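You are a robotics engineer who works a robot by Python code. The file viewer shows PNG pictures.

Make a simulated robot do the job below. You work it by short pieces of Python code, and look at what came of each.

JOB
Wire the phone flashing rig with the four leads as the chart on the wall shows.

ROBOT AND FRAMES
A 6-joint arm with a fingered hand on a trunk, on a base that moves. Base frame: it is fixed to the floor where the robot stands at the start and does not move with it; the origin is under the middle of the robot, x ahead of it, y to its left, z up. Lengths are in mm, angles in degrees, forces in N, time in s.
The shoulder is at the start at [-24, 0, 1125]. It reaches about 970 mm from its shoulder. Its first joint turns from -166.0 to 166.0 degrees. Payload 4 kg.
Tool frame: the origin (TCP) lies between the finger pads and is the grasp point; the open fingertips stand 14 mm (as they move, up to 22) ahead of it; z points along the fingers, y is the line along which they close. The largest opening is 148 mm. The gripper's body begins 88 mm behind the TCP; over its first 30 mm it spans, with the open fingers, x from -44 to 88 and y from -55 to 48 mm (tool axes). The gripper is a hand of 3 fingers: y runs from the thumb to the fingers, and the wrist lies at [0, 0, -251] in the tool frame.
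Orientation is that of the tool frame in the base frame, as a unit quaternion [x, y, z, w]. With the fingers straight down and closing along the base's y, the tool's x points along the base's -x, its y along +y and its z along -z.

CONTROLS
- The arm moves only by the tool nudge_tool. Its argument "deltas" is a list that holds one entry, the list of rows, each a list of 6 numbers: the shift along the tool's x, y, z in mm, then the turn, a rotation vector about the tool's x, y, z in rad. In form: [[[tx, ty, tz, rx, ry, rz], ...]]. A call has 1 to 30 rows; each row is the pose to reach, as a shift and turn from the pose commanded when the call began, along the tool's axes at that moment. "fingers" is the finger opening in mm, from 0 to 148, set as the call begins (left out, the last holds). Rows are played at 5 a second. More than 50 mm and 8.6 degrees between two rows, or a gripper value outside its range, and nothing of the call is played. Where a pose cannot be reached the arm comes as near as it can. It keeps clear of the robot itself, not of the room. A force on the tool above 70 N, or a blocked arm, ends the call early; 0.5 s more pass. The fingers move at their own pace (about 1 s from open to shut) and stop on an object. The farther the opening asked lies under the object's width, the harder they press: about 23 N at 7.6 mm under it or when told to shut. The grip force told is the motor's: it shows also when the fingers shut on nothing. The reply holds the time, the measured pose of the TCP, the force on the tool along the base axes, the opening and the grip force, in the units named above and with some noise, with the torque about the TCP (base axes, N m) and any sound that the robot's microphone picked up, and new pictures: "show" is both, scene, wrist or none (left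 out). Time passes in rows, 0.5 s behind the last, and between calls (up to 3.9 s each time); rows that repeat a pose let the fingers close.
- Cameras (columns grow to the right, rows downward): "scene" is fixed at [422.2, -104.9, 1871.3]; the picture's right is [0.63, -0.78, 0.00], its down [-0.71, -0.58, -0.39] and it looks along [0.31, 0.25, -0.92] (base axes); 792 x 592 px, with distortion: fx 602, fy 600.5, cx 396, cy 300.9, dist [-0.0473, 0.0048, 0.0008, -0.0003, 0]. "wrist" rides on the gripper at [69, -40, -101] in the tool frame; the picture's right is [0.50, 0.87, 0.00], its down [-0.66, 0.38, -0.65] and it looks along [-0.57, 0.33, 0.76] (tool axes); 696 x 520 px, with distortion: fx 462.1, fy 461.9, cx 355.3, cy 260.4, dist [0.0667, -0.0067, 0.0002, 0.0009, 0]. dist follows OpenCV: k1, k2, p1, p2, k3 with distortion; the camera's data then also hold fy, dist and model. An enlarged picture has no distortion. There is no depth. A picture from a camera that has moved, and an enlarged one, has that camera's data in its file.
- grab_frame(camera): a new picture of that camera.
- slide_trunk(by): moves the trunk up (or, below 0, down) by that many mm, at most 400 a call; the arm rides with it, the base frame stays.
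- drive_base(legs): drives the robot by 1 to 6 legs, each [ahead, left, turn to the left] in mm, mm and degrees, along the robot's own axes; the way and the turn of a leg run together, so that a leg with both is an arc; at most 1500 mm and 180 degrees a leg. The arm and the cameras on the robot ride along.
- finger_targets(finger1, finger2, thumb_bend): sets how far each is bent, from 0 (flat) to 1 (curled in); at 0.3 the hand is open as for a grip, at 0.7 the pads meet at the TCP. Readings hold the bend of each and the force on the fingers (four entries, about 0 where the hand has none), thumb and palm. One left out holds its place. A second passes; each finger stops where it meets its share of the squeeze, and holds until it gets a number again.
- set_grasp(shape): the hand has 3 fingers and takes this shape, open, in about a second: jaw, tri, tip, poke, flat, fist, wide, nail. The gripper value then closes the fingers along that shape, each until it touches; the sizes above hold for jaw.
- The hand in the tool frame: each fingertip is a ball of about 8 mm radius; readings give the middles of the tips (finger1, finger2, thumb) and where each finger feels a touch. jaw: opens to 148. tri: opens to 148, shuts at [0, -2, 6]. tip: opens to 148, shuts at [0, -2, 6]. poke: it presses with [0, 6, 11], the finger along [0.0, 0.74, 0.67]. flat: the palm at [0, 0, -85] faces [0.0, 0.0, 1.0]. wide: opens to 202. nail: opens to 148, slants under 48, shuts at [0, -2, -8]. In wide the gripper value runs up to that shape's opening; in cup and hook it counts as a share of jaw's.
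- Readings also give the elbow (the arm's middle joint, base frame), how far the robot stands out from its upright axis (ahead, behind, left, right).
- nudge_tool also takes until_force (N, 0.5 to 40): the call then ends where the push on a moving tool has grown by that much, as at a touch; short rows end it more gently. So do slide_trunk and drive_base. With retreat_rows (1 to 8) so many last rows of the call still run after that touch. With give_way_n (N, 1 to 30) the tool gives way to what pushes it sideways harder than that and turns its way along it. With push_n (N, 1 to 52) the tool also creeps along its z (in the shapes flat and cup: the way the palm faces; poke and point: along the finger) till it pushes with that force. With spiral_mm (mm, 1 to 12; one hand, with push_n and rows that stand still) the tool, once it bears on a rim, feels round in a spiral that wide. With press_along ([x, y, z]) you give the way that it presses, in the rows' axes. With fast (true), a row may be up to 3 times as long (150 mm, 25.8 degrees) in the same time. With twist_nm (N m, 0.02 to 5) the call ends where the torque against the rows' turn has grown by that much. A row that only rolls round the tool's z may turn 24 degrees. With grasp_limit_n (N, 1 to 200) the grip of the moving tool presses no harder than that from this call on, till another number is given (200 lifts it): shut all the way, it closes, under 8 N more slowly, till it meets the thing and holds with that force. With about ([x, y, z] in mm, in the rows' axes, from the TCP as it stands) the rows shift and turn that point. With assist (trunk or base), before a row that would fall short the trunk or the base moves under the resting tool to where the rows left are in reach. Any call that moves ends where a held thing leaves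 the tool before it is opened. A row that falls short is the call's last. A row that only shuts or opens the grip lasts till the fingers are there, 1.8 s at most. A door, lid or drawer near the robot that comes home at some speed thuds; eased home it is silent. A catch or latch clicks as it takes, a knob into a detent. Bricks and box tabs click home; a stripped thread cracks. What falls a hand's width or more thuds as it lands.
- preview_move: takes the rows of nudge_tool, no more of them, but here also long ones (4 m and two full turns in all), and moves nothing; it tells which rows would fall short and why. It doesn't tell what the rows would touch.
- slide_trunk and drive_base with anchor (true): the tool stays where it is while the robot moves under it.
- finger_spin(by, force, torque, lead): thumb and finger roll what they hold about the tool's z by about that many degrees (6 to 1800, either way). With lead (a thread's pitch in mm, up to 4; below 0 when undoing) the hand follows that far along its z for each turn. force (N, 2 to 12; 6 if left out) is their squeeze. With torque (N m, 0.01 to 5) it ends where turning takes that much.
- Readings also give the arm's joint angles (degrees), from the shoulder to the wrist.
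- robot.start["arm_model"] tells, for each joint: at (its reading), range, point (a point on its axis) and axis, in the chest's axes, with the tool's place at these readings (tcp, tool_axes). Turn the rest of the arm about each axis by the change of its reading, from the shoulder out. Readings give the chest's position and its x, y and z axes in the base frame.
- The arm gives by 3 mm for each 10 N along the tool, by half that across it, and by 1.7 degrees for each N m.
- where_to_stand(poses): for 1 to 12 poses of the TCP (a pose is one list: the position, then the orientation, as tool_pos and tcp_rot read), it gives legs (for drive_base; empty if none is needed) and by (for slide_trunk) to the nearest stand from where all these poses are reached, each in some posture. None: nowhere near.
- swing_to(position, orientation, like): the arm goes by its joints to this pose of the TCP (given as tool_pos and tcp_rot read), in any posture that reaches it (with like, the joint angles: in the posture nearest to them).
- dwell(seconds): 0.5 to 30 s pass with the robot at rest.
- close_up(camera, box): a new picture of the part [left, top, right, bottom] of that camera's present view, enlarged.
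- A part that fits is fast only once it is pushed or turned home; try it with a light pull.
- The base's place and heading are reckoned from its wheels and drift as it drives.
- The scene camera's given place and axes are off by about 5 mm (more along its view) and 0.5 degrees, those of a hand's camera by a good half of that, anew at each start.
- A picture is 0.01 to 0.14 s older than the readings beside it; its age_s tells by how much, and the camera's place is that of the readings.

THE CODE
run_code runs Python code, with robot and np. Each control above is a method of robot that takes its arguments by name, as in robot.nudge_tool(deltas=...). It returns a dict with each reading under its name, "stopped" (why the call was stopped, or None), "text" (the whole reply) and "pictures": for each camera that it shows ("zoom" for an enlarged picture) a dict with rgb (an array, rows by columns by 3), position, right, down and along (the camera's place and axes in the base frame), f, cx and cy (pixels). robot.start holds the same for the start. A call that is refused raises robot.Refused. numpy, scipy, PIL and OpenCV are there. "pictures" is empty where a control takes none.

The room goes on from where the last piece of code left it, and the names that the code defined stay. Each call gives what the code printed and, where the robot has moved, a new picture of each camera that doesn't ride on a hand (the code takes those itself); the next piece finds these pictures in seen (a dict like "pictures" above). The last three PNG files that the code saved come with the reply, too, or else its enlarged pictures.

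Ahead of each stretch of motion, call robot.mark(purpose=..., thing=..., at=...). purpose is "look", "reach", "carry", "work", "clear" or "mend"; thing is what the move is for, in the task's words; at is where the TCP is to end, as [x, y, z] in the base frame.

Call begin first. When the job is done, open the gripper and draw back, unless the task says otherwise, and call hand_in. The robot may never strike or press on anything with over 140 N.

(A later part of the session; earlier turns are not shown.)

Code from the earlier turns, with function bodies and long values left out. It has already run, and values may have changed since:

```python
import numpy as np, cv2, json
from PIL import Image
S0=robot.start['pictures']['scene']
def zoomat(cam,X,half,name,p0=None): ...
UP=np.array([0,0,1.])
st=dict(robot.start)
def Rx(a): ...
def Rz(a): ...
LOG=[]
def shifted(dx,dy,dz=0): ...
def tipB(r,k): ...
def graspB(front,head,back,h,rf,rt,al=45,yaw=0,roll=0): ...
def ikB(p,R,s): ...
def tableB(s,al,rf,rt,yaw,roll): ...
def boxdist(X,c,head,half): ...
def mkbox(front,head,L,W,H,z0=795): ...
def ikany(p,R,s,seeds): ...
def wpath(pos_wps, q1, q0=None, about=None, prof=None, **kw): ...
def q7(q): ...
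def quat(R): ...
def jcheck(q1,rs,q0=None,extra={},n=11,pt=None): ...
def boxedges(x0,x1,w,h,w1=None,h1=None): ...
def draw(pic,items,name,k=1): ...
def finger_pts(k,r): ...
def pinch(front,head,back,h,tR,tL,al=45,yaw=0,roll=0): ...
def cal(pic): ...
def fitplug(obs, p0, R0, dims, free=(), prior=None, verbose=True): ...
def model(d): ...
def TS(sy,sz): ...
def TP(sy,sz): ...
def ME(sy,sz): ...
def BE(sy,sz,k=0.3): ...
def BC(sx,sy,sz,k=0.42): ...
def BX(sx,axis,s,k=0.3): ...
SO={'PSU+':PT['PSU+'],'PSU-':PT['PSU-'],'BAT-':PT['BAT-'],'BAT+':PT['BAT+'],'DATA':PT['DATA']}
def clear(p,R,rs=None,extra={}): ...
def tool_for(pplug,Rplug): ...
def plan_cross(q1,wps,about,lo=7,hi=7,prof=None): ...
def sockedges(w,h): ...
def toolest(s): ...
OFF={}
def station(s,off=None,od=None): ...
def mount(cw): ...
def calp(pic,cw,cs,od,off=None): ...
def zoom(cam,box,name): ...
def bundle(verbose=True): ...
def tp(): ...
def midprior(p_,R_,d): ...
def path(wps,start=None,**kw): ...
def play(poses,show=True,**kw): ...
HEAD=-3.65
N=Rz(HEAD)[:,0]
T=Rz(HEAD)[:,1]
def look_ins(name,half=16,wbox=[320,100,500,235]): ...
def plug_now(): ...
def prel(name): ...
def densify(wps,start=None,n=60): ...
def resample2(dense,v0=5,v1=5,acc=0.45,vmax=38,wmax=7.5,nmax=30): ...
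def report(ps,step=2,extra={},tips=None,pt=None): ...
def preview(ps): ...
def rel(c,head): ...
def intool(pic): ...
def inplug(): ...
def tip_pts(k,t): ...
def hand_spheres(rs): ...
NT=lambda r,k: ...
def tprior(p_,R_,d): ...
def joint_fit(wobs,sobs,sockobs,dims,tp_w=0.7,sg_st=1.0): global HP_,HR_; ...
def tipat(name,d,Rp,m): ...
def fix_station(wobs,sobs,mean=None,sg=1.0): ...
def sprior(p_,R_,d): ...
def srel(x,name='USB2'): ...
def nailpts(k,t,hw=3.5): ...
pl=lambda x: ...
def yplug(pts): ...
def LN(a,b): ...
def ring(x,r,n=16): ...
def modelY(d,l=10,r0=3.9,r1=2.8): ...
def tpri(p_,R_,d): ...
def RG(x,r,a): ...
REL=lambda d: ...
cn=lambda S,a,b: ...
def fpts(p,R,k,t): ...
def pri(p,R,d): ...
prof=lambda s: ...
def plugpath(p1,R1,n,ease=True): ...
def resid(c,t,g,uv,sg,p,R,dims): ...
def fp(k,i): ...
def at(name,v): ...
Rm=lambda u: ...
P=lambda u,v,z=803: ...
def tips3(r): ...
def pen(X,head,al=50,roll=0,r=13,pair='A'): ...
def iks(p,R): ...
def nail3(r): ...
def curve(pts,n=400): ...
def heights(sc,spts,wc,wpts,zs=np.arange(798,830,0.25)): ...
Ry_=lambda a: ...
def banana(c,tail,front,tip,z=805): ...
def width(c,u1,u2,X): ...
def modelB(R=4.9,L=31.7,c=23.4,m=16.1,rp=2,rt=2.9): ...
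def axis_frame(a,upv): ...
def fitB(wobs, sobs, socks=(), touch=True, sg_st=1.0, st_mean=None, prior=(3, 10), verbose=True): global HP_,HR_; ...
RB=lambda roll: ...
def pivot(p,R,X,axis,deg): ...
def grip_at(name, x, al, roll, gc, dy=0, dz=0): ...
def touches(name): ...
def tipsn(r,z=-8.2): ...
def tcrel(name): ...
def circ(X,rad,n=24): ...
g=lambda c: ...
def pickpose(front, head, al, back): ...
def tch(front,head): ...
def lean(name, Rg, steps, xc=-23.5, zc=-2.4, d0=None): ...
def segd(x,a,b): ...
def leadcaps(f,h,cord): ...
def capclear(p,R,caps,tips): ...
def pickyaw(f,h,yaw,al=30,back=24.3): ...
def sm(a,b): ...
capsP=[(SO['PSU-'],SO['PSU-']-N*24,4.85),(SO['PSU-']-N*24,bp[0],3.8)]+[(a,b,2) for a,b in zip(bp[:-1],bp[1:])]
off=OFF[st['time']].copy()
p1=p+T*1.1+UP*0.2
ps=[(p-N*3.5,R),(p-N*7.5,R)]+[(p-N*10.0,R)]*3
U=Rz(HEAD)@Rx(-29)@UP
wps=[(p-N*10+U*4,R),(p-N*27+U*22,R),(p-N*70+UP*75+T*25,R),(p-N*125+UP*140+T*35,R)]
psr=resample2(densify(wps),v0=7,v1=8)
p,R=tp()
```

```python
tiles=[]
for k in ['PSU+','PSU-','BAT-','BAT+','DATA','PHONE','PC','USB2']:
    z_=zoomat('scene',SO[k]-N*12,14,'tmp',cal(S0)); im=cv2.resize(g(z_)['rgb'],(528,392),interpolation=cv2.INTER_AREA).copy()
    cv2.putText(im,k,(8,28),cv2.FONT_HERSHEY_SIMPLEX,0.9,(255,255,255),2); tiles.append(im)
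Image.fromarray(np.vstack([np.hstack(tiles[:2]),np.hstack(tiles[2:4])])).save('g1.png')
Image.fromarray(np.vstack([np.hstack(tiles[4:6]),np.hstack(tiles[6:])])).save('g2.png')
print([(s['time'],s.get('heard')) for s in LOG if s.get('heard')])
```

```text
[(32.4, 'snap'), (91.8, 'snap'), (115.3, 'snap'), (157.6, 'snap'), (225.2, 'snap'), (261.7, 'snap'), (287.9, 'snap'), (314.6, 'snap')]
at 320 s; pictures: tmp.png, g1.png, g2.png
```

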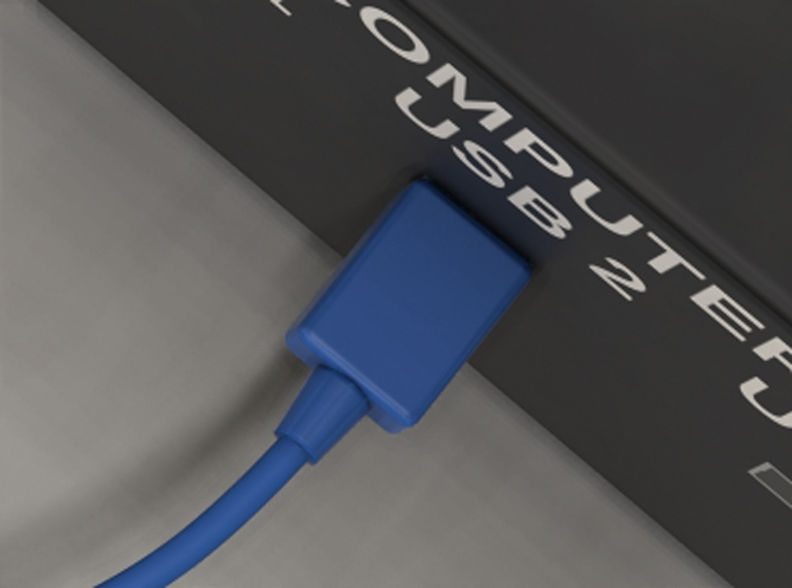

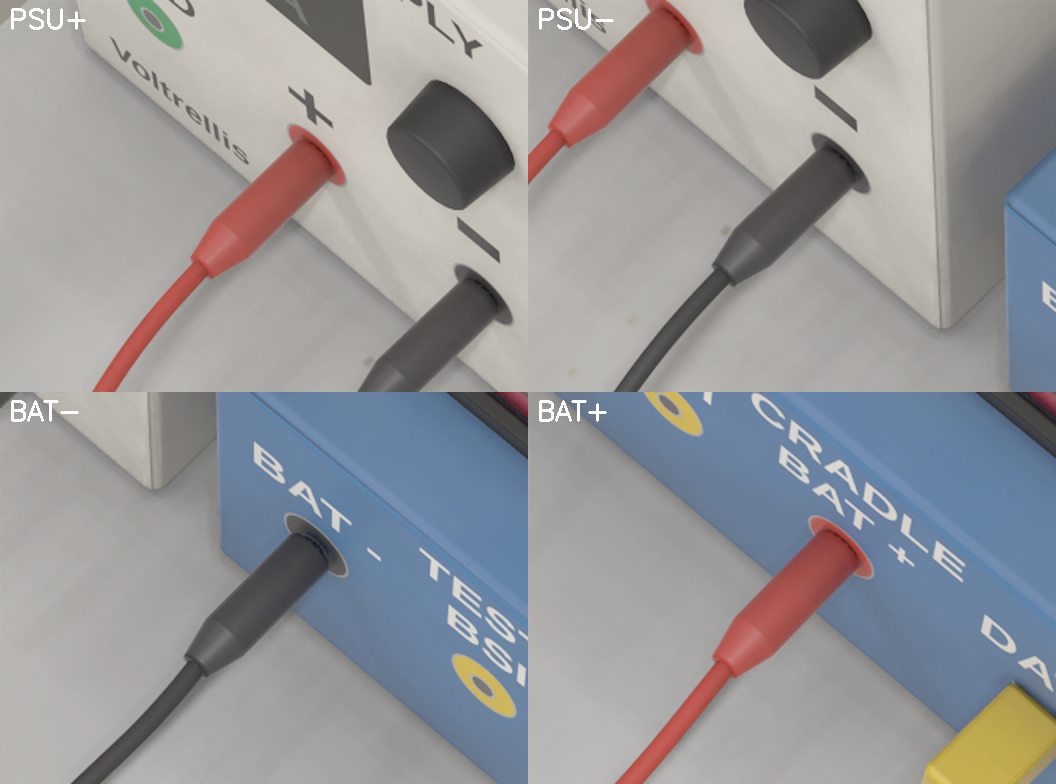

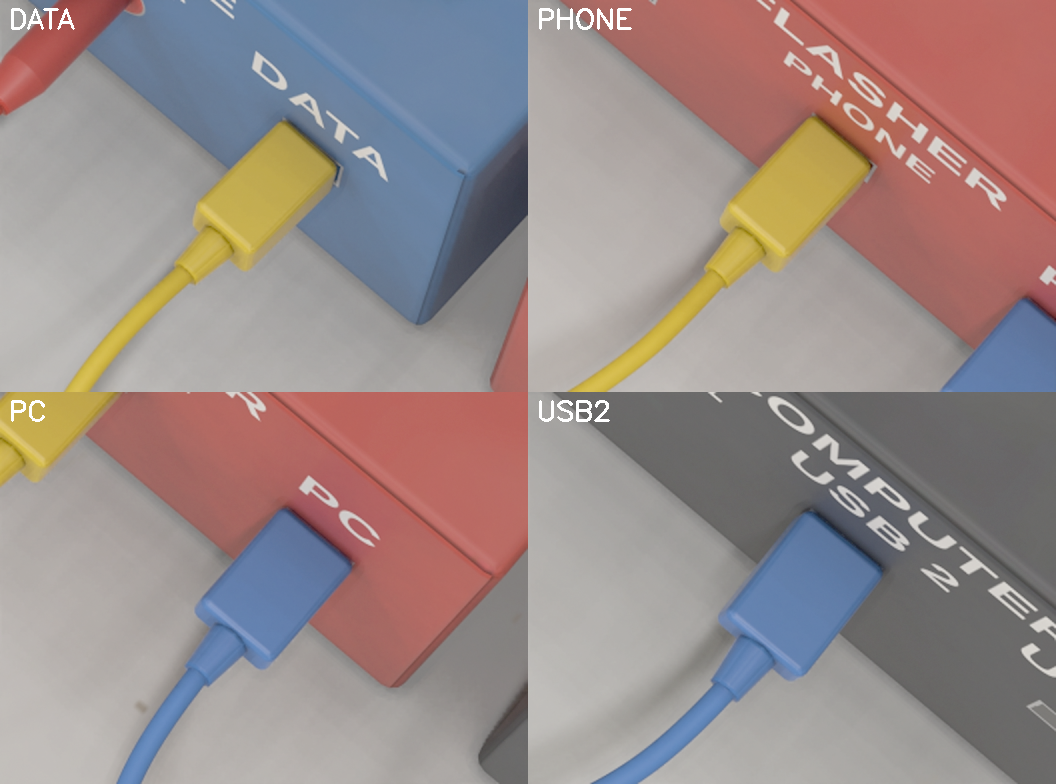

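Request:
hand_in()

```text
Handed in.
```

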